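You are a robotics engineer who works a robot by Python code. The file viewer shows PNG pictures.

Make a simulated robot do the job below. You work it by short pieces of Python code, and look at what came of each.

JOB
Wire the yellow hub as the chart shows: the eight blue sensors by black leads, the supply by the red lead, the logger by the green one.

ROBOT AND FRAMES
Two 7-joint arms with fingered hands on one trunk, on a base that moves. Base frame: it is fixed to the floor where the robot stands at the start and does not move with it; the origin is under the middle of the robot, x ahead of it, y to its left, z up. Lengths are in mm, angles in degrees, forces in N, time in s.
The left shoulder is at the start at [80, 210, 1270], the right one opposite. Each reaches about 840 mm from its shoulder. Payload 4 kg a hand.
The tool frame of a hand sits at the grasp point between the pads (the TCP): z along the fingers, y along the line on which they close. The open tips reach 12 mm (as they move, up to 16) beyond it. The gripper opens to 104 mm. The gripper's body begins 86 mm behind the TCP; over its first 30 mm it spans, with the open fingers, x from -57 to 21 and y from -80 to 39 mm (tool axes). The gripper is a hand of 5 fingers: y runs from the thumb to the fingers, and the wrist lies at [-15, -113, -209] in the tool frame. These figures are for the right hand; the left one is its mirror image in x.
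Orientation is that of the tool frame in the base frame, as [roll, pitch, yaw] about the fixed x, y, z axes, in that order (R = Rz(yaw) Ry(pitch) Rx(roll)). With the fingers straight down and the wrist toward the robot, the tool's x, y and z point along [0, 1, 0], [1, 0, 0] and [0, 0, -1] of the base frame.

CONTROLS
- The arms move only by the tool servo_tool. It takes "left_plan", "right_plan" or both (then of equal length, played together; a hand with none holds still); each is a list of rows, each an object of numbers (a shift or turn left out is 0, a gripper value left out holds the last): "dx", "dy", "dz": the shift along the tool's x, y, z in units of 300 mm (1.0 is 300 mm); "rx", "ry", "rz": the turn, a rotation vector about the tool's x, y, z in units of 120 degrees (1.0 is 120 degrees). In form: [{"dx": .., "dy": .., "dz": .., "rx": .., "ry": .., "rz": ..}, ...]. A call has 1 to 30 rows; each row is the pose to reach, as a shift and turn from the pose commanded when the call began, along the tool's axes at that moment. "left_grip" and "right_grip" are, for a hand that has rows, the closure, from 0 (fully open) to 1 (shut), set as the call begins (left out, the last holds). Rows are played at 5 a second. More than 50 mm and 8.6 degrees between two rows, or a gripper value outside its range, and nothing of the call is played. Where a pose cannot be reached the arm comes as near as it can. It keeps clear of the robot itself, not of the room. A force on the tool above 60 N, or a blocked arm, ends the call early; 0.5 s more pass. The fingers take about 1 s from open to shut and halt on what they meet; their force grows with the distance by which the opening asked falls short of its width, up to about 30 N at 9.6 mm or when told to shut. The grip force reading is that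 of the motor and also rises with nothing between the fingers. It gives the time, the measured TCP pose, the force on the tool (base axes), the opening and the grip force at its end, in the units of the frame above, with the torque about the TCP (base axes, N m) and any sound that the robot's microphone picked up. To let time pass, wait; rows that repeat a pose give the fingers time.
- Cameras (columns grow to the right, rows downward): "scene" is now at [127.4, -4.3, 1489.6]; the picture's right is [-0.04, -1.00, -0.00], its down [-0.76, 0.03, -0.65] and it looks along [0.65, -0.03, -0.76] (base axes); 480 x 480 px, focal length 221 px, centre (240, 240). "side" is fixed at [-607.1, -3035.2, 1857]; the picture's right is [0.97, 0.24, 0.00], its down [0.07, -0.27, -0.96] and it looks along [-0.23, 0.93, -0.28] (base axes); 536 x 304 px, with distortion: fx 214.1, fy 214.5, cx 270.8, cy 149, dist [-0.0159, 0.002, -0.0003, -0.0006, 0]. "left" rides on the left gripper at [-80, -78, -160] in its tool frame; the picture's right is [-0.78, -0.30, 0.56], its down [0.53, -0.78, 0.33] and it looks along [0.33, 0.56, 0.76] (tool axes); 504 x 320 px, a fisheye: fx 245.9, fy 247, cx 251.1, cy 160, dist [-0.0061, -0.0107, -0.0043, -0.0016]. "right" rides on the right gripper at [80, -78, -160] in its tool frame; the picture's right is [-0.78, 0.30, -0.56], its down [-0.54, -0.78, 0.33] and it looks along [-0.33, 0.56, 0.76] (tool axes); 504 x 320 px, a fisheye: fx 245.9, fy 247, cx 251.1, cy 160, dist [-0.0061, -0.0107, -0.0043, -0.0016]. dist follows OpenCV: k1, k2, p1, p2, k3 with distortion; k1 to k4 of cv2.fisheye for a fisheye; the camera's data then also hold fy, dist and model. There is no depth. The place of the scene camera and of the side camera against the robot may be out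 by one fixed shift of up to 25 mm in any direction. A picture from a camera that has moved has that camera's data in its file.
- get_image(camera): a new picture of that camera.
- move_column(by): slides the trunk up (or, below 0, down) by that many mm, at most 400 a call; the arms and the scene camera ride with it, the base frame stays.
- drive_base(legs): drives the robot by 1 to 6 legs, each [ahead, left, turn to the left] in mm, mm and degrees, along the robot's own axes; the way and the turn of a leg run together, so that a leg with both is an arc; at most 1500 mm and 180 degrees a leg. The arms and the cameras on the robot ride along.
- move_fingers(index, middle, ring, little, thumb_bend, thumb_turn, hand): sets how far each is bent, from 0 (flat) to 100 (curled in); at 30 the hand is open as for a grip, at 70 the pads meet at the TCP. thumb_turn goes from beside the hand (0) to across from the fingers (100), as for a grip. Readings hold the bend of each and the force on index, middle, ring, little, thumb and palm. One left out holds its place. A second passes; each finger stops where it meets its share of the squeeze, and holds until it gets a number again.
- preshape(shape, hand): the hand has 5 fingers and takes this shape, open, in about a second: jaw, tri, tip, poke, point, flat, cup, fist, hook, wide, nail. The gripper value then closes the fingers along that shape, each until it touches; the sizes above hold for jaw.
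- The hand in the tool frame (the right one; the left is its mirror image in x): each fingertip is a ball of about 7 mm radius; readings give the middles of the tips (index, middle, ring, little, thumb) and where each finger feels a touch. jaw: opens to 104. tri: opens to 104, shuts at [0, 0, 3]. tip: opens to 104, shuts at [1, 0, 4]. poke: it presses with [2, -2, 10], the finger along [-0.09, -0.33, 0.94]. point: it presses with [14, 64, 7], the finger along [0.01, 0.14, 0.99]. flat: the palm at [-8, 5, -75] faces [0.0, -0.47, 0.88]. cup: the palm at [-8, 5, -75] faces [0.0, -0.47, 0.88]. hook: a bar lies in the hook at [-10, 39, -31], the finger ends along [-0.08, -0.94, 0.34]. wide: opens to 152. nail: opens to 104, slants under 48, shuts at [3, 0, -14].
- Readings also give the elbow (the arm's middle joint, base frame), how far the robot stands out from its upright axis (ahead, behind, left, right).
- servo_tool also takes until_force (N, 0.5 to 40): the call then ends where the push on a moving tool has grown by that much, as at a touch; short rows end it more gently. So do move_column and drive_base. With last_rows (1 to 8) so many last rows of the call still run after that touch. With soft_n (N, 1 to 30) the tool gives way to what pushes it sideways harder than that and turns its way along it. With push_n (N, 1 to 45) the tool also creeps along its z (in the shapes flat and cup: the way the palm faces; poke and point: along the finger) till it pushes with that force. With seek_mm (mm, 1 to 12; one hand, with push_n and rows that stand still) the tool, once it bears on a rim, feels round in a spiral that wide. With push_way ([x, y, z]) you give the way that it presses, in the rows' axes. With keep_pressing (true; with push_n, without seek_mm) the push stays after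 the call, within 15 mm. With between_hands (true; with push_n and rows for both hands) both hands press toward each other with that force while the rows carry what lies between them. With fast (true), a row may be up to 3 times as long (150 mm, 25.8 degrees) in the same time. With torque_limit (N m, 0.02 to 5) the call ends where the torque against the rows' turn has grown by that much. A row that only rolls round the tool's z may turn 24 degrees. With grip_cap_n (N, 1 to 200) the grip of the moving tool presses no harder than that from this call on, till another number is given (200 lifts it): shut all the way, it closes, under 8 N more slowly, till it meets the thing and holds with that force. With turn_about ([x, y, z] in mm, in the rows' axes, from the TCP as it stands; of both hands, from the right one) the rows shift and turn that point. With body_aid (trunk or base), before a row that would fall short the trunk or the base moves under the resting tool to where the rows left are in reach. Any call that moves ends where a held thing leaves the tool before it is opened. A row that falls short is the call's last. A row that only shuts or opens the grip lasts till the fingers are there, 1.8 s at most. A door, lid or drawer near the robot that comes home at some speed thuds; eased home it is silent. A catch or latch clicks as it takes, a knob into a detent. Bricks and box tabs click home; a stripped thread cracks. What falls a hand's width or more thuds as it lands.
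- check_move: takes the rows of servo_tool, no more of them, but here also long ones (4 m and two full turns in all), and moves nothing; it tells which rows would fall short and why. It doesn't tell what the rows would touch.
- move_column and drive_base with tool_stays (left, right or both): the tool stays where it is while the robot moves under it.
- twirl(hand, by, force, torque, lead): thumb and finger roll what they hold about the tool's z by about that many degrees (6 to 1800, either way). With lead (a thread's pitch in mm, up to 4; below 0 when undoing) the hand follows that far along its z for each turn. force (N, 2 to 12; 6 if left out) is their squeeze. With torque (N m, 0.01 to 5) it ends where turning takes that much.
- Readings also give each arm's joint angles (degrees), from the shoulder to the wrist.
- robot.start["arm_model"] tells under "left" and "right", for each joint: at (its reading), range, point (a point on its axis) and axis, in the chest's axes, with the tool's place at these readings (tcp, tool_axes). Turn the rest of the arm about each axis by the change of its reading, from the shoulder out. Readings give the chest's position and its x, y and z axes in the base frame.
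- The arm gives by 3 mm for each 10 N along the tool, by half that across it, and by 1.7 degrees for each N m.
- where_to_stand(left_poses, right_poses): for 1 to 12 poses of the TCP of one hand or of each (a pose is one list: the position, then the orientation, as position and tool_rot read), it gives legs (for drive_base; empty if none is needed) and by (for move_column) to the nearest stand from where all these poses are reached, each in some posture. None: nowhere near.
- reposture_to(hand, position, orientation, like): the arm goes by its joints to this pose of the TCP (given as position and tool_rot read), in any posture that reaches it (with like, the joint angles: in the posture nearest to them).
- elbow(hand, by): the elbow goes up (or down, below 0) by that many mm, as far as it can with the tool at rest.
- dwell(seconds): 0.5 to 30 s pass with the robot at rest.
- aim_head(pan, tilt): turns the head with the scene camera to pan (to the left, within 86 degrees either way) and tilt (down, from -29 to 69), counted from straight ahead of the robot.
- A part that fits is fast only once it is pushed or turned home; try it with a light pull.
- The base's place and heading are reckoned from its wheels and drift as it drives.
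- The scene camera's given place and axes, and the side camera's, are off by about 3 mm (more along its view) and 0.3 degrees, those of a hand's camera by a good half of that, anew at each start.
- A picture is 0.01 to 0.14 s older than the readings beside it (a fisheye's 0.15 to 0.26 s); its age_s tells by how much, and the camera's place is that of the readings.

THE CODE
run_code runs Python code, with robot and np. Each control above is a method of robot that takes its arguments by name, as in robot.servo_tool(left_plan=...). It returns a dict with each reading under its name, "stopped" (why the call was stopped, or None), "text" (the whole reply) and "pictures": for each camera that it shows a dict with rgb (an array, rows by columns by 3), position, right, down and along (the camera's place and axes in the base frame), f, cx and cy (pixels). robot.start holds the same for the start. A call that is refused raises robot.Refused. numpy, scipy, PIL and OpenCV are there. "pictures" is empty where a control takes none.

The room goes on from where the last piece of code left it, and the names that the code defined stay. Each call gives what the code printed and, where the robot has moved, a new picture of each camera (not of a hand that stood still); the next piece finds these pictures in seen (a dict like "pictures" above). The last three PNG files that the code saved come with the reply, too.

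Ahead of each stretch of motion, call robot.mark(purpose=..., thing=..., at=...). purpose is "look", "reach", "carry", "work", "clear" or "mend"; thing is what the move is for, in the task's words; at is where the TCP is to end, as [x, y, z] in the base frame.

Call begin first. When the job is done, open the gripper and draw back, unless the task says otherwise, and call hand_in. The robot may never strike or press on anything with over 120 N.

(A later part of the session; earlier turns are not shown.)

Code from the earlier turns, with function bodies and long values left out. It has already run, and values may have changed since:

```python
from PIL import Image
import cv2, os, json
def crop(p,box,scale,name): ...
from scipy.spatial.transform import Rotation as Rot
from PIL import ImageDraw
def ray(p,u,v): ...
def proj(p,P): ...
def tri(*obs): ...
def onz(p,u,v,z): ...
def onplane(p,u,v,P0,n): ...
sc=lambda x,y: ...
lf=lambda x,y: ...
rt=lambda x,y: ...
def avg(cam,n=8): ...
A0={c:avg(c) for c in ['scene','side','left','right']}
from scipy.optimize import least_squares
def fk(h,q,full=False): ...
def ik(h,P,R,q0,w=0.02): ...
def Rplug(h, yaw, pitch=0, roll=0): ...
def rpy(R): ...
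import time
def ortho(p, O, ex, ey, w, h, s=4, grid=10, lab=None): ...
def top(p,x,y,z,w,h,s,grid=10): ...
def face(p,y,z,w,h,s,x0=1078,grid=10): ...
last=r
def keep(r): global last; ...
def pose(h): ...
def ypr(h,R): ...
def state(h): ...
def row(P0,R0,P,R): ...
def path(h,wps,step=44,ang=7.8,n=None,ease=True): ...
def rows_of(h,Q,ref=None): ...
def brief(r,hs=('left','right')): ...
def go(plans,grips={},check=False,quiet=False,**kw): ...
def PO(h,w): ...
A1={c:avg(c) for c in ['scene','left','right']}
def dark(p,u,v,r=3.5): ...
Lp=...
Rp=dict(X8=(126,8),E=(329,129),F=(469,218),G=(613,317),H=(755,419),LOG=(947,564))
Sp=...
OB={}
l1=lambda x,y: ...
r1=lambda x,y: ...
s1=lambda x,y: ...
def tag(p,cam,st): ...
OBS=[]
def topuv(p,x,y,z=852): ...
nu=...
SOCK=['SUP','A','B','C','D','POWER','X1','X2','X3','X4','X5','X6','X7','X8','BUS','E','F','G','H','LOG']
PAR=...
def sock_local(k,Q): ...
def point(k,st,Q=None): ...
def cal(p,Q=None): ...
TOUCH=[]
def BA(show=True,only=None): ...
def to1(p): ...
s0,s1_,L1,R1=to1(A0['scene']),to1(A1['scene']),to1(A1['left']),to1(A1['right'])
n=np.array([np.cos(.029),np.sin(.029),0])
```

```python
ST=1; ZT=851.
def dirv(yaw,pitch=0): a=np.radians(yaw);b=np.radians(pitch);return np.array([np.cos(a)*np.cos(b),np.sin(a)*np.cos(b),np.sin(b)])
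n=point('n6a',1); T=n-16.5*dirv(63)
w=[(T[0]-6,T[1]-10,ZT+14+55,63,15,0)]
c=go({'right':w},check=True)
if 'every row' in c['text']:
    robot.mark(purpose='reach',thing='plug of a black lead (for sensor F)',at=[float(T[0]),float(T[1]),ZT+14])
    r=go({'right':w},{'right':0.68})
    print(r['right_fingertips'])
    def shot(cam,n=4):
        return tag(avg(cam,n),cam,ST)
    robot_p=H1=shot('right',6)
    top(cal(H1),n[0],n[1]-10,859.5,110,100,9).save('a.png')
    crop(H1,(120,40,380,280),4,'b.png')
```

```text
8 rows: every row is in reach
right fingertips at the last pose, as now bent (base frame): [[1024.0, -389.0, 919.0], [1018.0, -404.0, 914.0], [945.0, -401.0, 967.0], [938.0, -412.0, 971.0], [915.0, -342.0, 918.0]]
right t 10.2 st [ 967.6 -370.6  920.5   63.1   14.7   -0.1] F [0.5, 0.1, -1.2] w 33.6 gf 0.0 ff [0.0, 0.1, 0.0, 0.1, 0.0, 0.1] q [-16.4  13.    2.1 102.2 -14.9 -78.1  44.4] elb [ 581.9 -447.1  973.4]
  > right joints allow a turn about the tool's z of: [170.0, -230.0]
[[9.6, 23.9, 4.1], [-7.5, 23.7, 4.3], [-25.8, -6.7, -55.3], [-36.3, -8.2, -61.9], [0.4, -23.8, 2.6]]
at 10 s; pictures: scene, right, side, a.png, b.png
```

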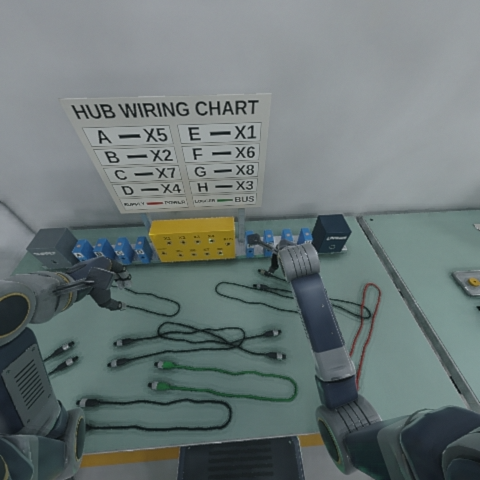

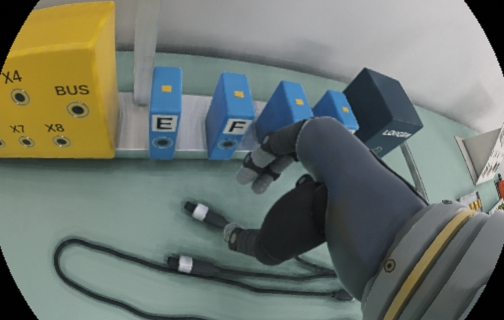

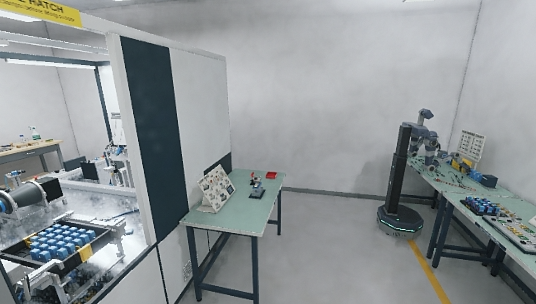

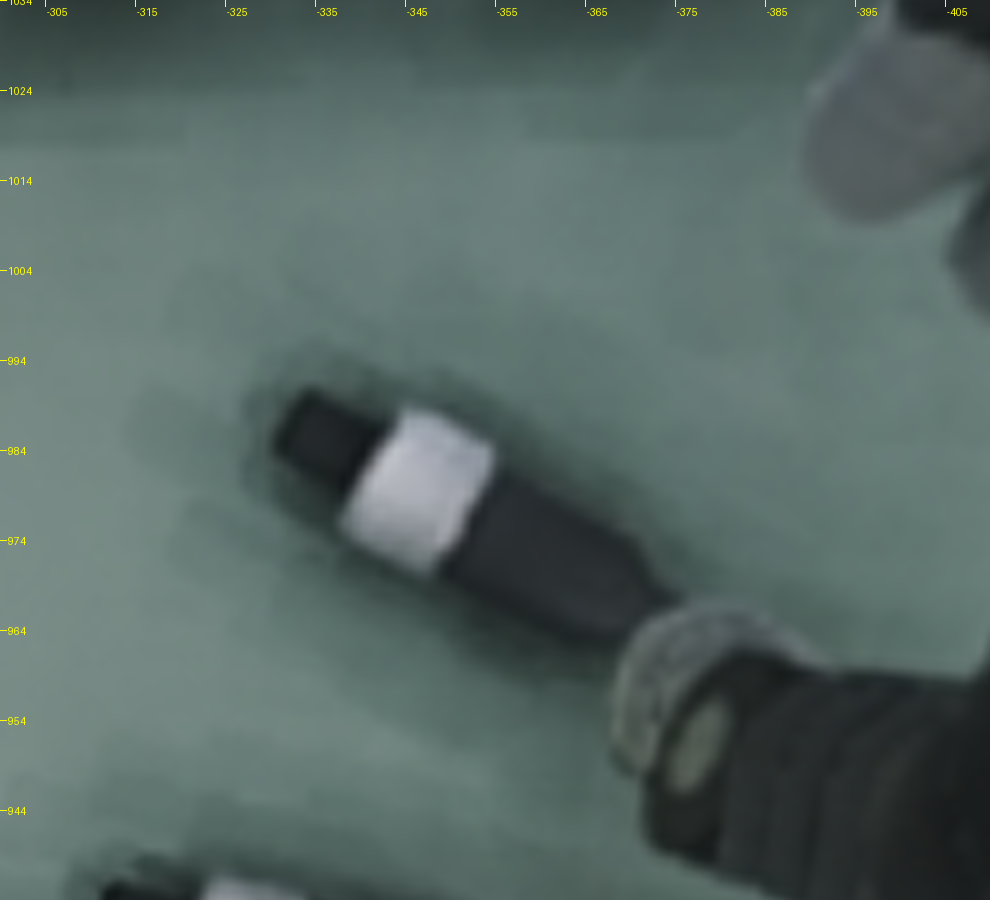

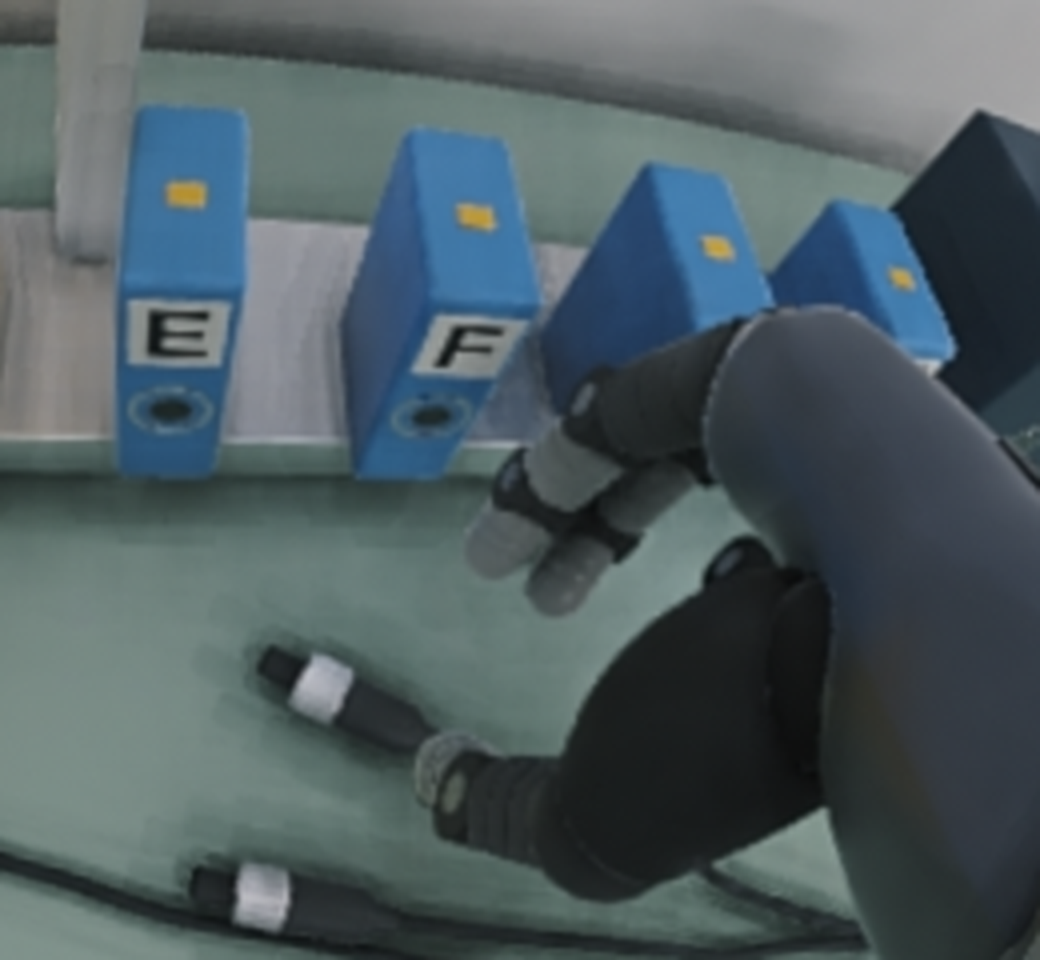

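```python
from scipy.optimize import minimize
GEO=dict(ln=10.,rn=4.7,lu=12.,ru=8.4,lb=19.,rb=7.5,lt=11.)
def rays(p,U,V):
    x=(U-p['cx'])/p['f']; y=(V-p['cy'])/p.get('fy',p['f'])
    if p.get('model')=='fisheye':
        td=np.hypot(x,y);k=p['dist'];t=td.copy()
        for i in range(12): t=td/(1+k[0]*t**2+k[1]*t**4+k[2]*t**6+k[3]*t**8)
        s=np.sin(t)/np.maximum(td,1e-9); d=np.stack([x*s,y*s,np.cos(t)],-1)
    else: d=np.stack([x,y,np.ones_like(x)],-1); d/=np.linalg.norm(d,axis=-1,keepdims=True)
    return d@np.array([p['right'],p['down'],p['along']])
def render(o,D,N,a,G):
    # N nut centre, a unit axis toward the nose; labels 1 nose 2 nut 3 body
    q=o-N; qa=q@a; Da=D@a; qp=q-qa*a; Dp=D-Da[...,None]*a
    A=(Dp**2).sum(-1); B=Dp@qp; C=qp@qp
    h=G['lu']/2; e=-h-G['lb']
    segs=[(h,h+G['ln'],G['rn'],1),(-h,h,G['ru'],2),(e,-h,G['rb'],3)]+[(e-G['lt']*(i+1)/4,e-G['lt']*i/4,G['rb']-(G['rb']-2.3)*(i+.6)/4,3) for i in range(4)]
    best=np.full(A.shape,1e9); lab=np.zeros(A.shape,np.uint8); Da=np.where(np.abs(Da)<1e-6,1e-6,Da)
    for s0,s1,r,l in segs:
        disc=B*B-A*(C-r*r); sq=np.sqrt(np.maximum(disc,0))
        ta=(s0-qa)/Da; tb=(s1-qa)/Da
        t0=np.maximum((-B-sq)/A,np.minimum(ta,tb)); t1=np.minimum((-B+sq)/A,np.maximum(ta,tb))
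        m=(disc>0)&(t0<t1)&(t0<best); best[m]=t0[m]; lab[m]=l
    return lab
def fingermask(p,h,U,V,rd=None):
    rd=rd or last; P=np.array(rd[h+'_position']);R=Rot.from_euler('xyz',rd[h+'_tool_rot'],degrees=True).as_matrix()
    t=np.array(rd[h+'_fingertips']); D=rays(p,U,V); m=np.zeros(U.shape,bool)
    for tip,dv,r0,r1 in((t[0],(2,26,-30),8.5,11),(t[1],(2,26,-30),8.5,11),(t[4],(1,-16,-36),9.5,14)):
        for f in np.linspace(0,1.3,14):
            c=P+R@(tip+f*np.array(dv))-p['position']
            m|=np.linalg.norm(np.cross(D,c),axis=-1)<r0+f*(r1-r0)
    return m
def fitplug(p0,N,yaw,pitch=0,free='xyY',h=None,search=0,name=None,geo=False,prior=None,ysearch=(0,)):
    p=cal(p0); N=np.array(N,float); a=dirv(yaw,pitch); sc_=np.linalg.norm(N-p['position'])/p['f']
    pts=proj(p,np.array([N+s*a+d for s in(20,-32) for d in np.r_[np.eye(3),-np.eye(3)]*(15+search)]))
    u0,v0=np.maximum(np.floor(pts.min(0)).astype(int),0);u1,v1=np.minimum(np.ceil(pts.max(0)).astype(int),p['rgb'].shape[1::-1])
    ss=3 if sc_<1.6 else 5
    U,V=np.meshgrid((np.arange((u1-u0)*ss)+.5)/ss-.5+u0,(np.arange((v1-v0)*ss)+.5)/ss-.5+v0); D=rays(p,U,V)
    I=p['rgb'][v0:v1,u0:u1].astype(float); Uc,Vc=np.meshgrid(np.arange(u0,u1)*1.,np.arange(v0,v1)*1.)
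    ok=~fingermask(p,h,Uc,Vc) if h else np.ones(Uc.shape,bool)
    I=np.concatenate([I.mean(2,keepdims=True),3*(I[...,1:2]-I[...,0:1])],2)
    dn=lambda m:cv2.GaussianBlur(cv2.resize(m.astype(np.float32),(u1-u0,v1-v0),interpolation=cv2.INTER_AREA),(0,0),.6)
    gk=list(GEO) if geo else []
    def un(x):
        d=dict(zip(list(free)+gk,x)); n=N+[d.get('x',0),d.get('y',0),d.get('z',0)]+d.get('a',0)*a+d.get('l',0)*dirv(yaw+90)
        return n,yaw+2*d.get('Y',0),pitch+2*d.get('P',0),{k:GEO[k]+.5*d.get(k,0) for k in GEO}
    def cost(x):
        n,y,pt,G=un(x); lab=render(p['position'],D,n,dirv(y,pt),G)
        M=[dn(lab==l) for l in(1,2,3)]; al=sum(M); sh=cv2.GaussianBlur(al,(0,0),5/sc_)*(1-al)
        X=np.stack(M+[1-al,sh,(1-al)*(Uc-Uc.mean())/20,(1-al)*(Vc-Vc.mean())/20],-1)[ok]; Y=I[ok]
        c=np.linalg.solve(X.T@X+1e-3*np.eye(7),X.T@Y)
        e=((Y-X@c)**2).sum(1); v=np.mean(np.log1p(e/400))
        if c[1,0]<c[0,0]+25: v+=.05
        if prior is not None: v+=prior(n,y,pt)
        return v
    x=np.zeros(len(free)+len(gk))
    if search:
        g=np.arange(-search,search+.1,3.); best=1e9
        for i in g:
            for j in g:
                for yy in ysearch:
                    t=x*0;t[0]=i;t[1]=j;t[free.index('Y')]=yy/2; c=cost(t)
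                    if c<best: best=c;xb=t
        x=xb
    for it in range(2):
        x=minimize(cost,x,method='Nelder-Mead',options=dict(initial_simplex=np.vstack([x,x+np.eye(len(x))*(1.5 if it==0 else -.7)]),xatol=.05,fatol=1e-5,maxfev=1500)).x
    n,y,pt,G=un(x)
    if name:
        k=max(4,int(520/max(u1-u0,v1-v0))); im=np.array(Image.fromarray(p['rgb'][v0:v1,u0:u1]).resize(((u1-u0)*k,(v1-v0)*k),Image.BICUBIC))
        im=np.clip(im*1.35,0,255).astype(np.uint8)
        U2,V2=np.meshgrid((np.arange((u1-u0)*k)+.5)/k-.5+u0,(np.arange((v1-v0)*k)+.5)/k-.5+v0)
        lab=render(p['position'],rays(p,U2,V2),n,dirv(y,pt),G); ed=(lab!=np.roll(lab,1,0))|(lab!=np.roll(lab,1,1)); im[ed]=(255,255,0)
        o2=np.kron(ok,np.ones((k,k)))>0; im[(o2!=np.roll(o2,1,0))|(o2!=np.roll(o2,1,1))]=(255,0,255)
        Image.fromarray(im).save(name)
    return (n,y,pt,G) if geo else (n,y,pt)
t0=time.time(); f=fitplug(H1,(979.5,-346,859.5),63,h='right',name='a.png',geo=True); print(f,time.time()-t0)
def addsock(p,names,r=None,sig=.4):
    q=cal(p)
    for k in names:
        X=point(k,p['st']); uv=proj(q,X); rr=r or max(2,6.5*q['f']/np.linalg.norm(X-q['position']))
        u,v=dark(p,*uv,rr); OBS.append((p,k,u,v,sig)); print(k,uv,'->',np.array([u,v])-uv,end='; ')
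    print()
addsock(H1,['E','F','BUS','X4','X8','X7'])
ims=[ortho(cal(H1),point(k,1),(0.03,-1,0),(0,0,-1),40,40,8,0) for k in('E','F','BUS','X4')]
Image.fromarray(np.hstack([np.array(i) for i in ims])).save('b.png')
```

```text
(array([ 979. , -346.4,  859.5]), np.float64(58.058410966560395), 0, {'ln': np.float64(10.827947995191707), 'rn': np.float64(4.393560607909535), 'lu': np.float64(11.438471755166262), 'ru': np.float64(7.777081237835045), 'lb': np.float64(19.84211784332559), 'rb': np.float64(7.731562844020421), 'lt': np.float64(12.513229283083437)}) 5.2693610191345215
E [160.8 137.3] -> [1.4 4.8]; F [225.7 139.3] -> [1.9 4.4]; BUS [ 77.1 104.5] -> [0.3 5.1]; X4 [20.5 91.7] -> [-1.   5.3]; X8 [ 60.8 136.6] -> [0.3 4.6]; X7 [ 26. 137.] -> [-0.   4.7];
at 10 s; pictures: a.png, b.png
```

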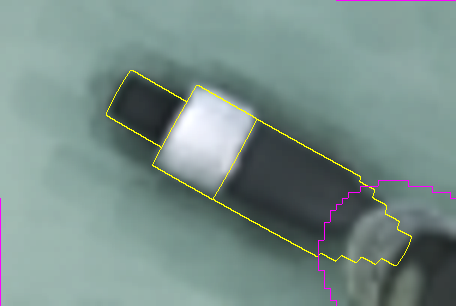

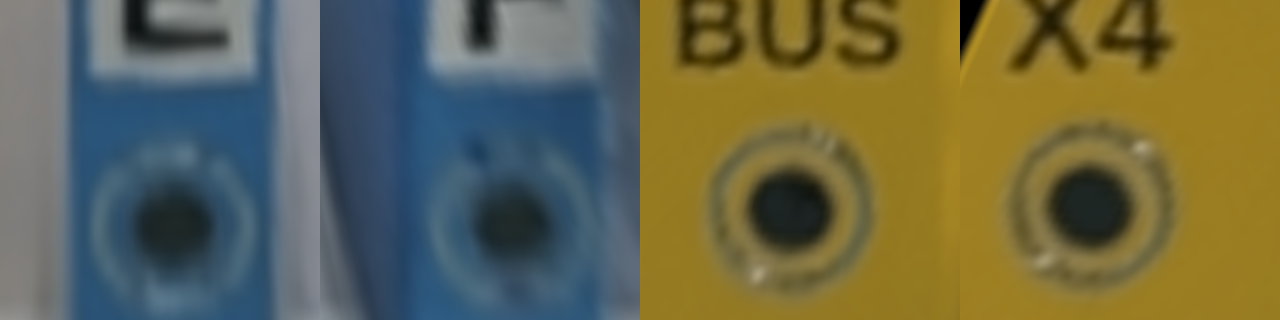

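```python
OBS.append((H1,'n6a',*proj(cal(H1),(979.5,-346.3,859.5)),.5))
OBS.append((H1,'n6b',120+262/4-.5,40+897/4-.5,.7))
BA()
import inspect
def fitplug(p0,N,yaw,pitch=0,free='xyY',h=None,search=0,name=None,geo=False,prior=None,ysearch=(0,),ground=True):
    p=cal(p0); N=np.array(N,float); a=dirv(yaw,pitch); sc_=np.linalg.norm(N-p['position'])/p['f']
    pts=proj(p,np.array([N+s*a+d for s in(16,-28) for d in np.r_[np.eye(3),-np.eye(3)]*(15+search)]))
    u0,v0=np.maximum(np.floor(pts.min(0)).astype(int),0);u1,v1=np.minimum(np.ceil(pts.max(0)).astype(int),p['rgb'].shape[1::-1])
    ss=3 if sc_<1.6 else 4
    U,V=np.meshgrid((np.arange((u1-u0)*ss)+.5)/ss-.5+u0,(np.arange((v1-v0)*ss)+.5)/ss-.5+v0); D=rays(p,U,V)
    I=p['rgb'][v0:v1,u0:u1].astype(float); Uc,Vc=np.meshgrid(np.arange(u0,u1)*1.,np.arange(v0,v1)*1.); Dc=rays(p,Uc,Vc)
    ok=~fingermask(p,h,Uc,Vc) if h else np.ones(Uc.shape,bool)
    I=np.concatenate([80*np.log(I.mean(2,keepdims=True)+15),500*(I[...,1:2]-I[...,0:1])/(I.sum(2,keepdims=True)+60)],2)
    dn=lambda m:cv2.GaussianBlur(cv2.resize(m.astype(np.float32),(u1-u0,v1-v0),interpolation=cv2.INTER_AREA),(0,0),.6)
    gk=list(GEO) if geo else []
    def un(x):
        d=dict(zip(list(free)+gk,x)); n=N+[d.get('x',0),d.get('y',0),d.get('z',0)]+d.get('a',0)*a+d.get('l',0)*dirv(yaw+90)
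        return n,yaw+2*d.get('Y',0),pitch+2*d.get('P',0),{k:GEO[k]+.5*d.get(k,0) for k in GEO}
    def cost(x):
        n,y,pt,G=un(x); ax=dirv(y,pt); lab=render(p['position'],D,n,ax,G)
        M=[dn(lab==l) for l in(1,2,3)]; al=sum(M); bg=1-al
        cr=np.cross(ax,n-p['position']); cr/=np.linalg.norm(cr); lat=np.clip((Dc@cr)*np.linalg.norm(n-p['position'])/8,-1.2,1.2)
        F=M+[bg,bg*(Uc-Uc.mean())/20,bg*(Vc-Vc.mean())/20,M[1]*lat,M[1]*lat**2,M[2]*lat**2*.3]
        if ground:
            g=p['position']+Dc*((n[2]-8.3-p['position'][2])/Dc[...,2])[...,None]-n; g[...,2]=0
            s=g@ax; dd=np.hypot(np.linalg.norm(g-s[...,None]*ax,axis=-1),s-np.clip(s,-28,8))
            F+=[bg*np.exp(-(dd/9)**2),bg*np.exp(-(dd/18)**2)]
        X=np.stack(F,-1)[ok]; Y=I[ok]
        c=np.linalg.solve(X.T@X+1e-2*np.eye(X.shape[1]),X.T@Y)
        e=((Y-X@c)**2).sum(1); v=np.mean(np.log1p(e/300))
        if c[1,0]<c[0,0]+25: v+=.05
        if prior is not None: v+=prior(n,y,pt)
        return v
    x=np.zeros(len(free)+len(gk))
    if search:
        g=np.arange(-search,search+.1,3.); best=1e9
        for i in g:
            for j in g:
                for yy in ysearch:
                    t=x*0;t[0]=i;t[1]=j
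                    if 'Y' in free: t[free.index('Y')]=yy/2
                    c=cost(t)
                    if c<best: best=c;xb=t
        x=xb
    for it in range(2):
        x=minimize(cost,x,method='Nelder-Mead',options=dict(initial_simplex=np.vstack([x,x+np.eye(len(x))*(1.5 if it==0 else -.7)]),xatol=.05,fatol=1e-5,maxfev=1500)).x
    n,y,pt,G=un(x)
    if name:
        k=max(4,int(480/max(u1-u0,v1-v0))); im=np.array(Image.fromarray(p['rgb'][v0:v1,u0:u1]).resize(((u1-u0)*k,(v1-v0)*k),Image.BICUBIC))
        im=np.clip(255*(im/255.)**.7,0,255).astype(np.uint8)
        U2,V2=np.meshgrid((np.arange((u1-u0)*k)+.5)/k-.5+u0,(np.arange((v1-v0)*k)+.5)/k-.5+v0)
        lab=render(p['position'],rays(p,U2,V2),n,dirv(y,pt),G); ed=(lab!=np.roll(lab,1,0))|(lab!=np.roll(lab,1,1)); im[ed]=(255,255,0)
        o2=np.kron(ok,np.ones((k,k)))>0; im[(o2!=np.roll(o2,1,0))|(o2!=np.roll(o2,1,1))]=(255,0,255)
        Image.fromarray(im).save(name)
    return (n,float(y),float(pt),{k:round(float(v),2) for k,v in G.items()}) if geo else (n,float(y),float(pt))
n=point('n6a',1)
print(fitplug(H1,n,62,h='right',name='a.png',geo=True))
print(fitplug(H1,point('n6b',1),79,h='right',name='b.png',geo=True))
for k in SOCK: print(k,point(k,1),end='; ')
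```

```text
c_left [0.8, 0.32, 1.96, -0.4, 0.29, -0.03] +- [1.31, 1.14, 2.07, 0.21, 0.15, 0.12]
c_right [-0.78, -0.45, -4.7, 0.09, 0.31, -0.04] +- [1.09, 1.03, 2.27, 0.12, 0.13, 0.13]
c_scene [0.07, 0.04, 1.19, 0.04, -0.17, 0.04] +- [1.98, 1.99, 4.01, 0.14, 0.17, 0.14]
shift [8.53, -4.35, -14.64] +- [3.61, 3.01, 4.15]
s0 [3.43, 1.0, -0.31] +- [1.7, 1.05, 0.18]
plane [1024.25, 1.76] +- [1.58, 0.18]
znut [864.0] +- [2.68]
pan [-132.47, 908.63, 61.24, 171.65, 42.39, 62.06] +- [1.33, 2.51, 0.3, 0.85, 0.26, 0.57]
POWER [103.0, 923.24] +- [0.81, 2.61]
BUS [-102.34, 952.57] +- [0.73, 2.43]
SUP [443.91, 908.7] +- [2.98, 3.45]
LOG [-443.48, 908.76] +- [2.42, 3.74]
dz [-0.16, -0.43, -0.03] +- [0.81, 0.96, 2.71]
hub [74.45, 53.22] +- [0.68, 0.61]
rms 0.43 bad [('right', 0, 'nga', [2.0, -1.0])]
(array([ 978.9, -343.1,  864. ]), 59.90090768261376, 0.0, {'ln': 10.43, 'rn': 3.87, 'lu': 11.71, 'ru': 7.81, 'lb': 17.77, 'rb': 6.94, 'lt': 12.23})
(array([ 926.8, -323.4,  864. ]), 74.36559583151478, 0.0, {'ln': 7.58, 'rn': 5.08, 'lu': 11.73, 'ru': 8.76, 'lb': 38.52, 'rb': 8.2, 'lt': 12.87})
SUP [1010.6  311.2  908.7]; A [1013.2  222.7  908.6]; B [1015.1  161.5  908.6]; C [1017.   100.3  908.6]; D [1018.8   39.1  908.6]; POWER [1021.1  -29.5  923.2]; X1 [1022.   -58.1  970.3]; X2 [1023.3 -100.4  970.3]; X3 [1024.6 -142.8  970.3]; X4 [1025.9 -185.2  970.3]; X5 [1022.6  -79.3  908.2]; X6 [1023.9 -121.6  908.2]; X7 [1025.2 -164.   908.2]; X8 [1026.5 -206.4  908.2]; BUS [1027.4 -234.8  952.6]; E [1029.4 -304.   908.6]; F [1031.2 -365.3  908.6]; G [1033.1 -426.5  908.6]; H [1035.  -487.7  908.6]; LOG [1037.8 -575.7  908.8];
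at 10 s; pictures: a.png, b.png
```

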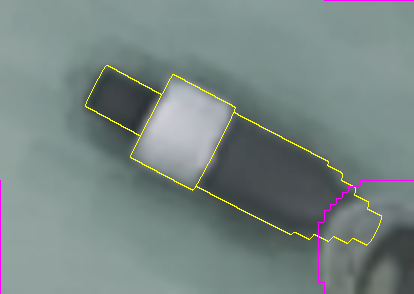

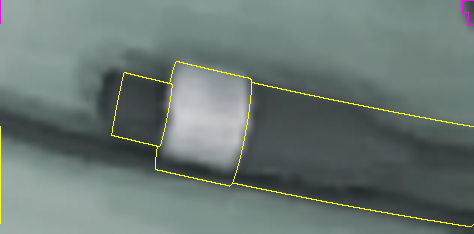

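```python
GEO.update(ln=10.3,rn=4.2,lu=11.8,ru=8.0,lb=18.,rb=7.1,lt=12.)
n,yw,_=fitplug(H1,point('n6a',1),60,h='right'); print(n,yw)
T=n-15.3*dirv(yw)
go({'right':[(T[0],T[1],896,yw,15,0),(T[0],T[1],878,yw,15,0)]},step=20)
P0,R0=pose('right')
r=keep(robot.servo_tool(right_plan=[row(P0,R0,P0-(0,0,1.0*i),R0) for i in range(1,19)],until_force=2.0))
brief(r,['right']); print(r['right_fingertips'])
P,R=pose('right'); print('tips',P+np.array(r['right_fingertips'])@R.T)
```

```text
[ 978.9 -343.1  864. ] 59.436518563005755
right t 11.5 st [ 971.5 -355.   879.    59.7   15.2    0.3] F [0.0, -0.6, -0.5] w 33.6 gf 0.0 ff [0.1, 0.1, 0.0, 0.0, 0.0, 0.0] q [-18.8  11.3   0.8  95.3 -19.1 -71.9  53.9] elb [ 570.9 -445.8  971.7]
  > right joints allow a turn about the tool's z of: [150.0, -220.0]
STOPPED stopped in row 17 (right hand): the force on the tool changed by as much as was asked; the commanded pose now lies on the row's line, as far along as the tool got
right t 15.3 st [ 971.8 -355.5  865.7   59.7   15.2    0.1] F [0.1, -0.3, 3.0] w 33.7 gf 0.2 ff [0.0, 2.2, 0.0, 0.0, 0.0, 0.1] q [-18.7  10.4   0.9  93.6 -19.4 -69.3  54.6] elb [ 565.8 -448.4  970.6]
  > right_touch: [-, [-13.0, 21.1, 12.3], -, -, -]
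  > right joints allow a turn about the tool's z of: [150.0, -220.0]
  > stopped in row 17 (right hand): the force on the tool changed by as much as was asked; the commanded pose now lies on the row's line, as far along as the tool got
[[9.6, 23.9, 4.1], [-9.6, 22.5, 3.9], [-25.8, -6.7, -55.3], [-36.3, -8.2, -61.9], [0.4, -23.8, 2.6]]
tips [[ 997.7 -358.6  864.2]
 [ 987.1 -374.   859.4]
 [ 946.2 -386.2  912.3]
 [ 938.9 -395.7  915.9]
 [ 951.8 -342.6  863.3]]
at 15 s; pictures: scene, right, side
```

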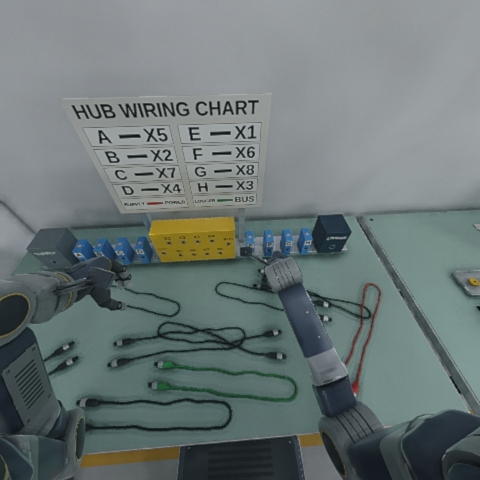

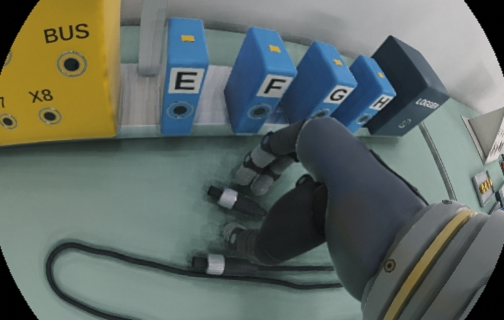

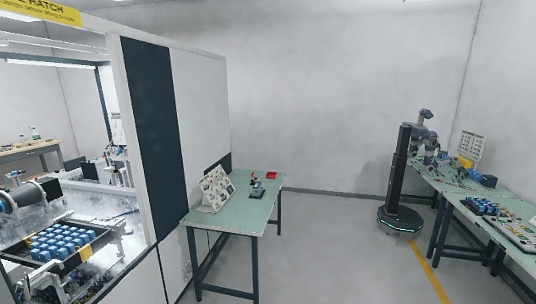

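```python
H2=shot('right',6)
TOUCH.append(('n6a',1,np.array([979,-345,859.7]),np.array([50,50,.8])))
addsock(H2,['E','F','G','BUS','X8'])
f=fitplug(H2,(979,-345,859.7),60,h='right',name='a.png'); print(f)
OBS.append((H2,'n6a',*proj(cal(H2),f[0]),.4))
BA()
for k in ['n6a','E','F','X6']: print(k,point(k,1))
for H in (H1,H2): print(fitplug(H,point('n6a',1),60,h='right'))
def tipview(p,h,name,box=(170,120,330,270),k=6):
    q=cal(p); P,R=pose(h); im=Image.fromarray(np.clip(255*(p['rgb']/255.)**.7,0,255).astype(np.uint8)).crop(box); im=im.resize((im.width*k,im.height*k),Image.BICUBIC); d=ImageDraw.Draw(im)
    for i in (0,1,4):
        X=P+R@np.array(last[h+'_fingertips'][i]); u,v=(proj(q,X)+.5-box[:2])*k; rr=7*q['f']/np.linalg.norm(X-q['position'])*k
        d.ellipse([u-rr,v-rr,u+rr,v+rr],outline=(255,255,0))
    im.save(name)
tipview(H2,'right','b.png')
```

```text
E [181.7 110.3] -> [-2.  -0.6]; F [261.3 111.7] -> [-2.2 -0.6]; G [322.  115.1] -> [-1.7 -0.7]; BUS [72.1 64.7] -> [-0.8 -0.5]; X8 [ 50.  116.7] -> [-0.6 -0.8]; 
(array([ 980.8, -342.5,  859.7]), 61.39856086361467, 0.0)
c_left [0.88, 0.01, 5.37, -0.41, 0.25, 0.0] +- [1.27, 1.1, 2.06, 0.21, 0.16, 0.12]
c_right [-1.32, -0.23, -1.62, 0.16, 0.12, 0.1] +- [1.06, 0.99, 1.36, 0.11, 0.11, 0.12]
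c_scene [0.07, 0.04, 1.33, 0.08, -0.22, 0.09] +- [1.98, 1.99, 4.05, 0.14, 0.17, 0.13]
shift [9.73, -4.21, -17.36] +- [3.62, 3.03, 4.06]
s0 [4.38, 0.51, -0.36] +- [1.52, 1.06, 0.18]
plane [1026.68, 1.7] +- [1.35, 0.17]
znut [859.91] +- [0.77]
pan [-131.27, 904.7, 61.36, 172.13, 42.49, 61.94] +- [1.26, 1.28, 0.27, 0.71, 0.24, 0.49]
POWER [103.03, 919.93] +- [0.78, 1.53]
BUS [-103.01, 949.55] +- [0.66, 1.29]
SUP [445.54, 904.9] +- [2.79, 2.7]
LOG [-444.75, 904.21] +- [2.24, 3.0]
dz [0.37, 0.45, 0.56] +- [0.8, 0.91, 2.74]
hub [74.35, 53.12] +- [0.65, 0.61]
rms 0.56 bad []
n6a [ 981.2 -341.9  859.9]
E [1032.2 -303.3  904.7]
F [1034.  -364.7  904.7]
X6 [1026.4 -120.6  905.1]
(array([ 980.8, -342.9,  859.9]), 59.677913323422864, 0.0)
(array([ 981.6, -341.7,  859.9]), 62.75375913911609, 0.0)
at 15 s; pictures: a.png, b.png
```

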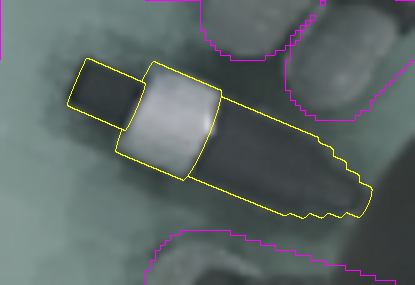

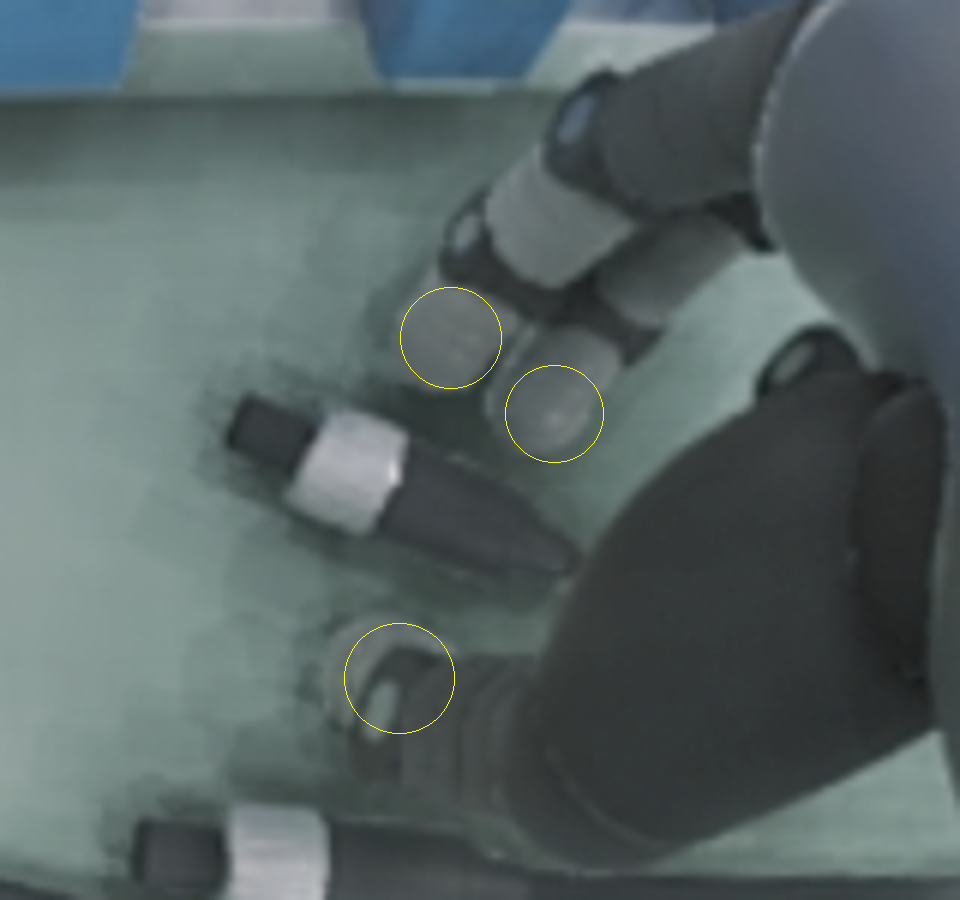

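```python
P0,R0=pose('right')
r=keep(robot.servo_tool(right_plan=[row(P0,R0,P0+(2,0.5,1.6),R0)]*4,right_grip=1.0))
brief(r,['right']); print(r['right_fingertips'])
H3=shot('right',6)
tipview(H3,'right','b.png')
print(fitplug(H3,point('n6a',1),60,h='right',name='a.png',free='xyYP'))
```

```text
right t 16.6 st [ 973.5 -354.6  865.9   59.7   15.2    0.3] F [0.0, 0.0, 0.1] w 9.7 gf 4.3 ff [0.5, 0.3, 0.1, 0.0, 0.5, 0.0] q [-18.6  10.9   0.9  93.4 -19.3 -69.5  54.5] elb [ 567.8 -446.3  969.4]
  > left_mean force: [0.07, 0.07, 0.09]
  > right_mean force: [0.25, 0.13, 0.31]
  > right_touch: [[8.0, 2.3, 7.8], [-8.4, 3.6, 6.4], -, -, [-0.6, -9.9, 6.0]]
  > right joints allow a turn about the tool's z of: [150.0, -220.0]
[[9.2, 8.7, 3.5], [-9.0, 11.2, 3.9], [-25.8, -6.7, -55.3], [-36.3, -8.2, -61.9], [0.5, -17.4, 3.4]]
(array([ 976.2, -339.8,  859.9]), 52.33917328403129, -10.190414332467896)
at 17 s; pictures: scene, right, side, b.png, a.png
```

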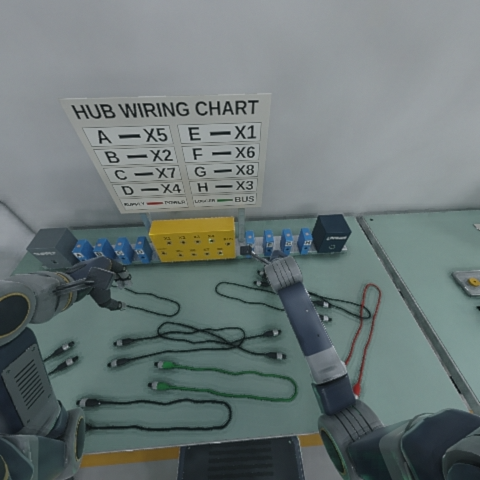

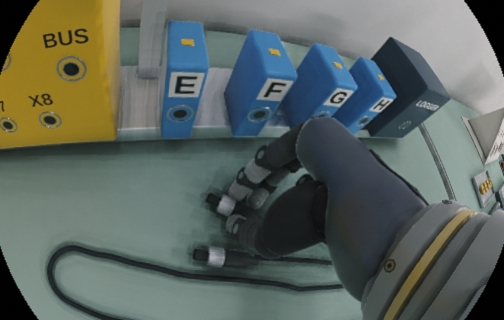

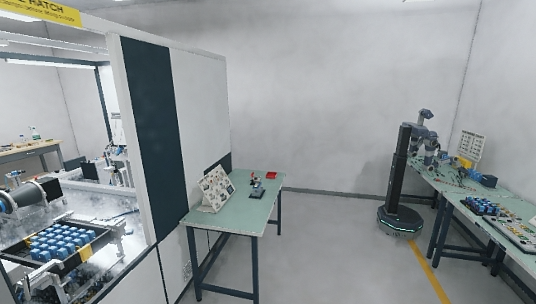

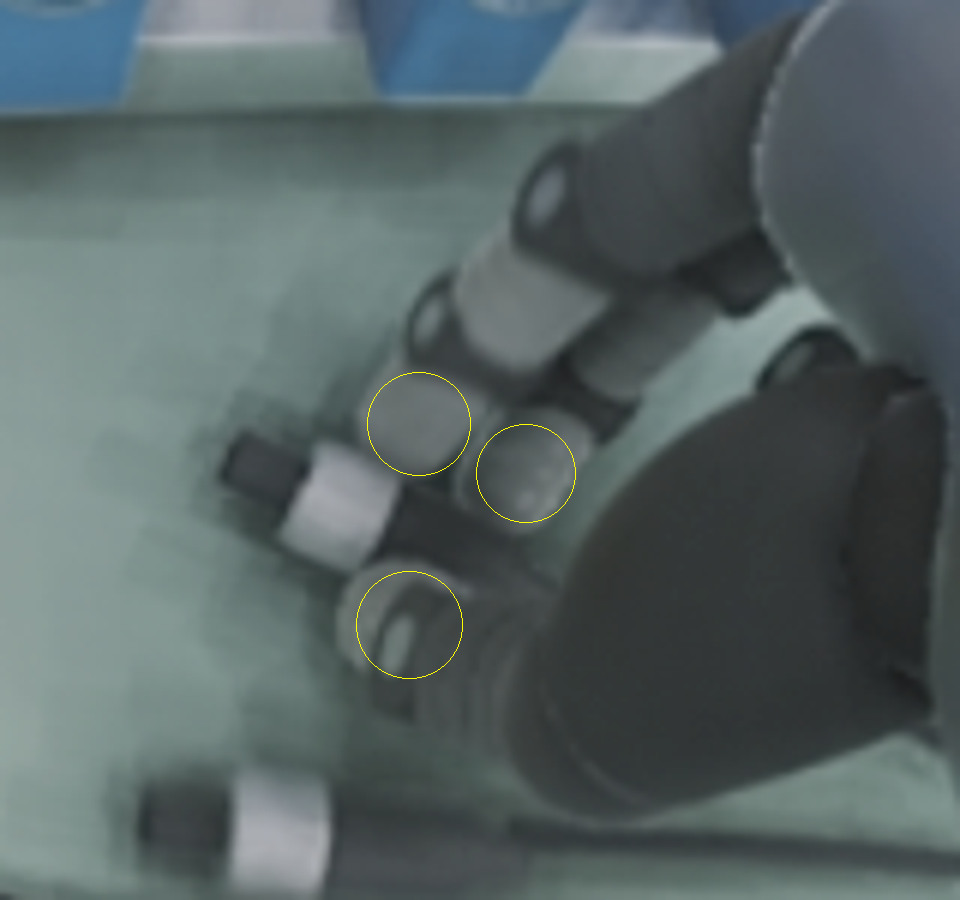

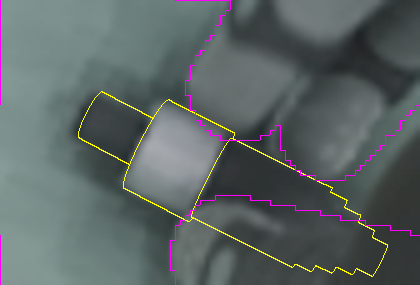

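```python
r=keep(robot.dwell(seconds=0.6))
brief(r,['right']); print(r['right_fingertips'],r['right_bend'])
```

```text
right t 20.9 st [ 973.9 -356.   866.5   59.7   15.2    0.3] F [0.1, 0.4, 1.7] w 6.3 gf 5.1 ff [2.0, 3.1, 0.1, 0.0, 5.8, 0.0] q [-18.6  10.9   0.9  93.4 -19.2 -69.6  54.4] elb [ 567.8 -446.3  969.4]
  > left_mean force: [-0.14, 0.33, -0.33]
  > right_mean force: [0.27, 0.03, 2.94]
  > right_touch: [[6.7, 1.5, 6.6], [-9.3, 3.8, 4.8], -, -, [-0.1, -9.9, 6.6]]
[[8.6, 7.1, 4.2], [-7.6, 9.0, 4.2], [-24.3, -7.5, -59.0], [-36.3, -8.6, -64.9], [0.8, -15.5, 3.4]] [70.0, 69.0, 97.0, 98.0, 65.0, 100.0]
at 21 s; pictures: scene, side
```

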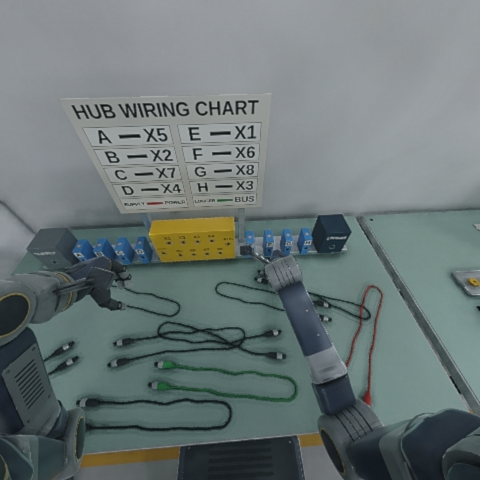

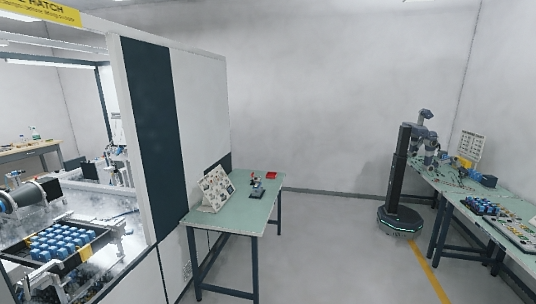

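```python
robot.mark(purpose='mend',thing='grip on the plug of the black lead',at=[971.5,-354,864])
P0,R0=pose('right')
T=P0+R0@np.array([0,-2.5,0]); print(T)
R1=Rplug('right',59,10,-4)
Rm=Rplug('right',59.3,12,-2)
r=keep(robot.servo_tool(right_plan=[row(P0,R0,P0+(0,0,1),R0),row(P0,R0,(T[0],T[1],866.5),Rm),row(P0,R0,(T[0],T[1],864.5),R1),row(P0,R0,(T[0],T[1],863.6),R1)],right_grip=0.73))
brief(r,['right']); print(r['right_fingertips'])
H4=shot('right',4); tipview(H4,'right','b.png')
print(fitplug(H4,(977,-340,858),60,h='right',name='a.png'))
```

```text
[ 971.7 -354.7  866.5]
right t 22.2 st [ 972.3 -354.6  864.2   58.8    9.8   -4. ] F [1.2, 0.0, 1.7] w 30.3 gf 0.2 ff [0.1, 0.0, 0.0, 0.0, 2.2, 0.1] q [-21.4  11.5  -1.6  91.5 -28.3 -71.7  58.8] elb [ 572.  -446.2  972.8]
  > right_touch: [-, -, -, -, [-5.3, -26.9, 11.5]]
  > right joints allow a turn about the tool's z of: [140.0, -230.0]
[[9.3, 21.5, 4.9], [-7.9, 22.0, 3.3], [-24.6, -7.2, -55.4], [-35.6, -7.5, -62.9], [0.3, -24.1, 2.9]]
(array([ 975.5, -337.9,  858. ]), 58.76982325028231, 0.0)
at 22 s; pictures: scene, right, side, b.png, a.png
```

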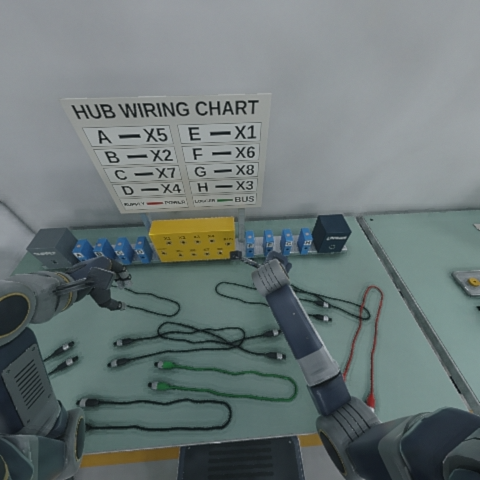

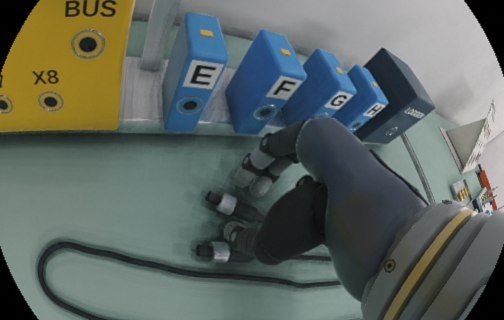

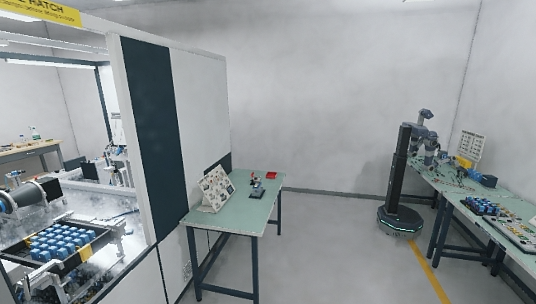

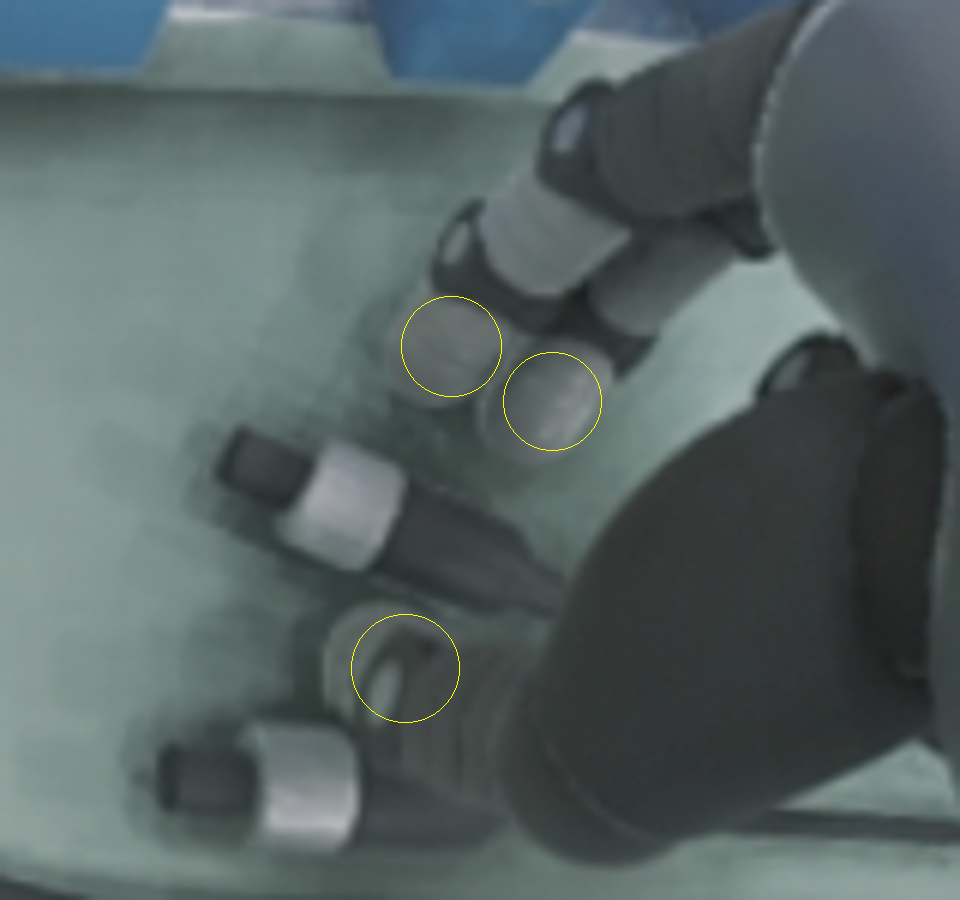

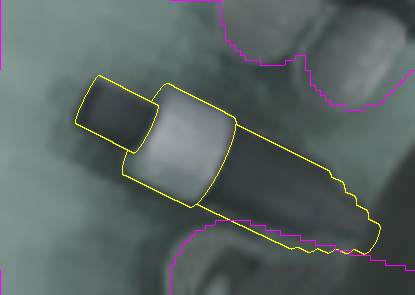

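```python
ZT=850.;ZP=857.8
P0,R0=pose('right')
d=np.array([-3.8,2.7,0])
r=keep(robot.servo_tool(right_plan=[row(P0,R0,P0+d,R0)]*8,right_grip=1.0,push_n=3))
brief(r,['right']); print(r['right_fingertips'],r['right_bend'])
```

```text
right t 28.0 st [ 969.4 -351.3  864.    58.7    9.9   -4.1] F [0.4, -0.4, 3.4] w 4.9 gf 30.5 ff [13.9, 13.3, 0.1, 0.0, 28.5, 0.1] q [-21.8  10.9  -1.9  92.1 -28.6 -71.9  59.6] elb [ 568.5 -445.2  972.5]
  > left_mean force: [0.09, 0.05, 0.18]
  > right_mean force: [-0.11, -0.04, 2.57]
  > right_touch: [[11.7, 2.5, 5.5], [-8.5, 4.6, 5.1], -, -, [-0.4, -10.3, 4.1]]
  > right joints allow a turn about the tool's z of: [140.0, -230.0]
[[12.1, 7.0, 2.9], [-9.8, 9.1, 4.6], [-25.4, -6.6, -63.7], [-35.8, -8.0, -69.1], [0.0, -15.1, 3.2]] [70.0, 68.0, 100.0, 100.0, 65.0, 100.0]
at 28 s; pictures: scene, right, side
```

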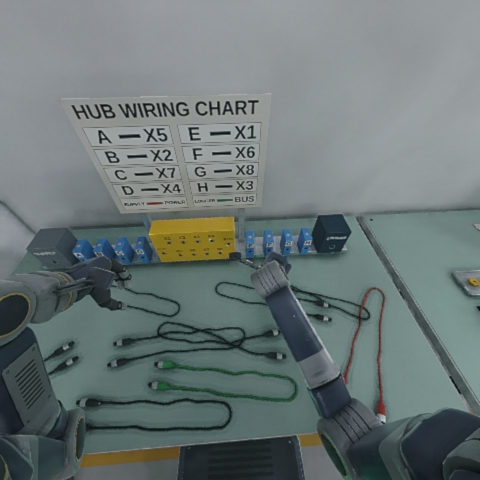

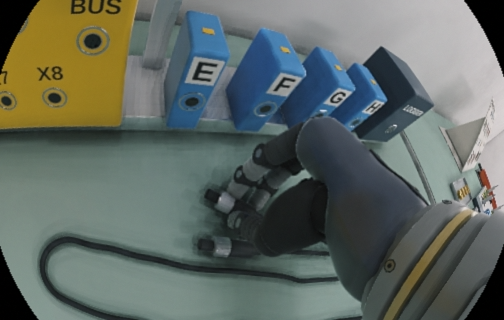

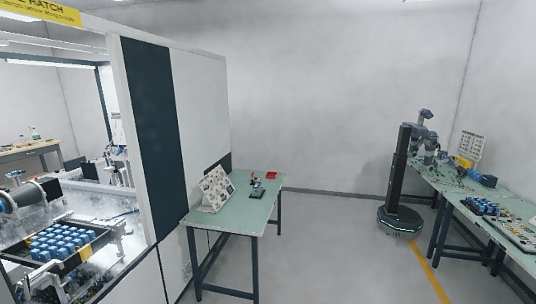

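```python
TOUCH[0]=('n6a',1,np.array([979,-345,857.9]),np.array([50,50,.4]))
addsock(H4,['E','F','BUS','X8'])
BA(show=False); print(PAR['plane'],PAR['pan'],PAR['c_right'],point('F',1))
H5=shot('right',4); f=fitplug(H5,(976,-338,858),57,h='right',name='c.png'); print(f)
P0,R0=pose('right'); print('nut in tool',R0.T@(f[0]-P0),'axis',R0.T@dirv(f[1]))
NL=R0.T@(f[0]-P0); AL=R0.T@dirv(f[1])
def axis_in(): return dirv(PAR['plane'][1]+(PAR['s%d'%ST][2] if ST!=1 else 0))
yawS=PAR['plane'][1]
R1=Rplug('right',yawS+58.7-f[1],10,0)
tip=NL+AL*(GEO['lu']/2+GEO['ln'])
T=point('F',1)-25*axis_in()-R1@tip; print(T)
robot.mark(purpose='carry',thing='plug of the black lead to sensor F',at=list(map(float,T+35*axis_in())))
w=[(P0[0],P0[1]-1,P0[2]+22,55,10,-4),(*T,yawS+58.7-f[1],10,0)]
c=go({'right':w},check=True)
if 'every row' in c['text']:
    r=go({'right':w},step=25); print(r['right_fingertips'])
    H6=shot('right',6); tipview(H6,'right','b.png',box=(130,120,290,270))
```

```text
E [190.3 103.9] -> [-0.6  1. ]; F [265.2 110.9] -> [-0.5  1. ]; BUS [88.4 42.8] -> [-1.   1.4]; X8 [ 50.7 100.3] -> [-0.6  1.1]; 
rms 0.61 bad []
[1027.7    1.8] [-131.6  902.4   61.5  172.8   42.6   62.5] [-1.1 -0.4  0.3  0.1  0.1  0. ] [1034.9 -365.7  902.4]
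(array([ 972.5, -334.2,  858. ]), 58.73163340497281, 0.0)
nut in tool [15.  -6.7  8.2] axis [ 1.  -0.   0.2]
[ 977.7 -374.2  907.9]
9 rows: every row is in reach
right fingertips at the last pose, as now bent (base frame): [[991.0, -379.0, 906.0], [970.0, -384.0, 901.0], [941.0, -369.0, 966.0], [928.0, -370.0, 969.0], [976.0, -360.0, 903.0]]
STOPPED stopped in row 5 (right hand): the held thing left the tool; the commanded pose is now the measured one
right t 29.7 st [ 968.9 -356.7  898.5   39.8   10.1   -3. ] F [-0.7, -0.3, -1.0] w 0.0 gf 24.4 ff [0.1, 0.1, 0.0, 0.1, 0.0, 0.0] q [-25.7  18.8  -1.8  90.2 -36.2 -89.4  75.2] elb [ 605.7 -424.5  979.4]
  > right joints allow a turn about the tool's z of: [130.0, -260.0]
  > stopped in row 5 (right hand): the held thing left the tool; the commanded pose is now the measured one
[[9.9, 3.4, 4.4], [-8.0, 4.3, 3.2], [-25.1, -7.3, -56.4], [-35.7, -7.5, -61.6], [0.0, -4.7, 2.7]]
at 30 s; pictures: scene, right, side, c.png, b.png
```

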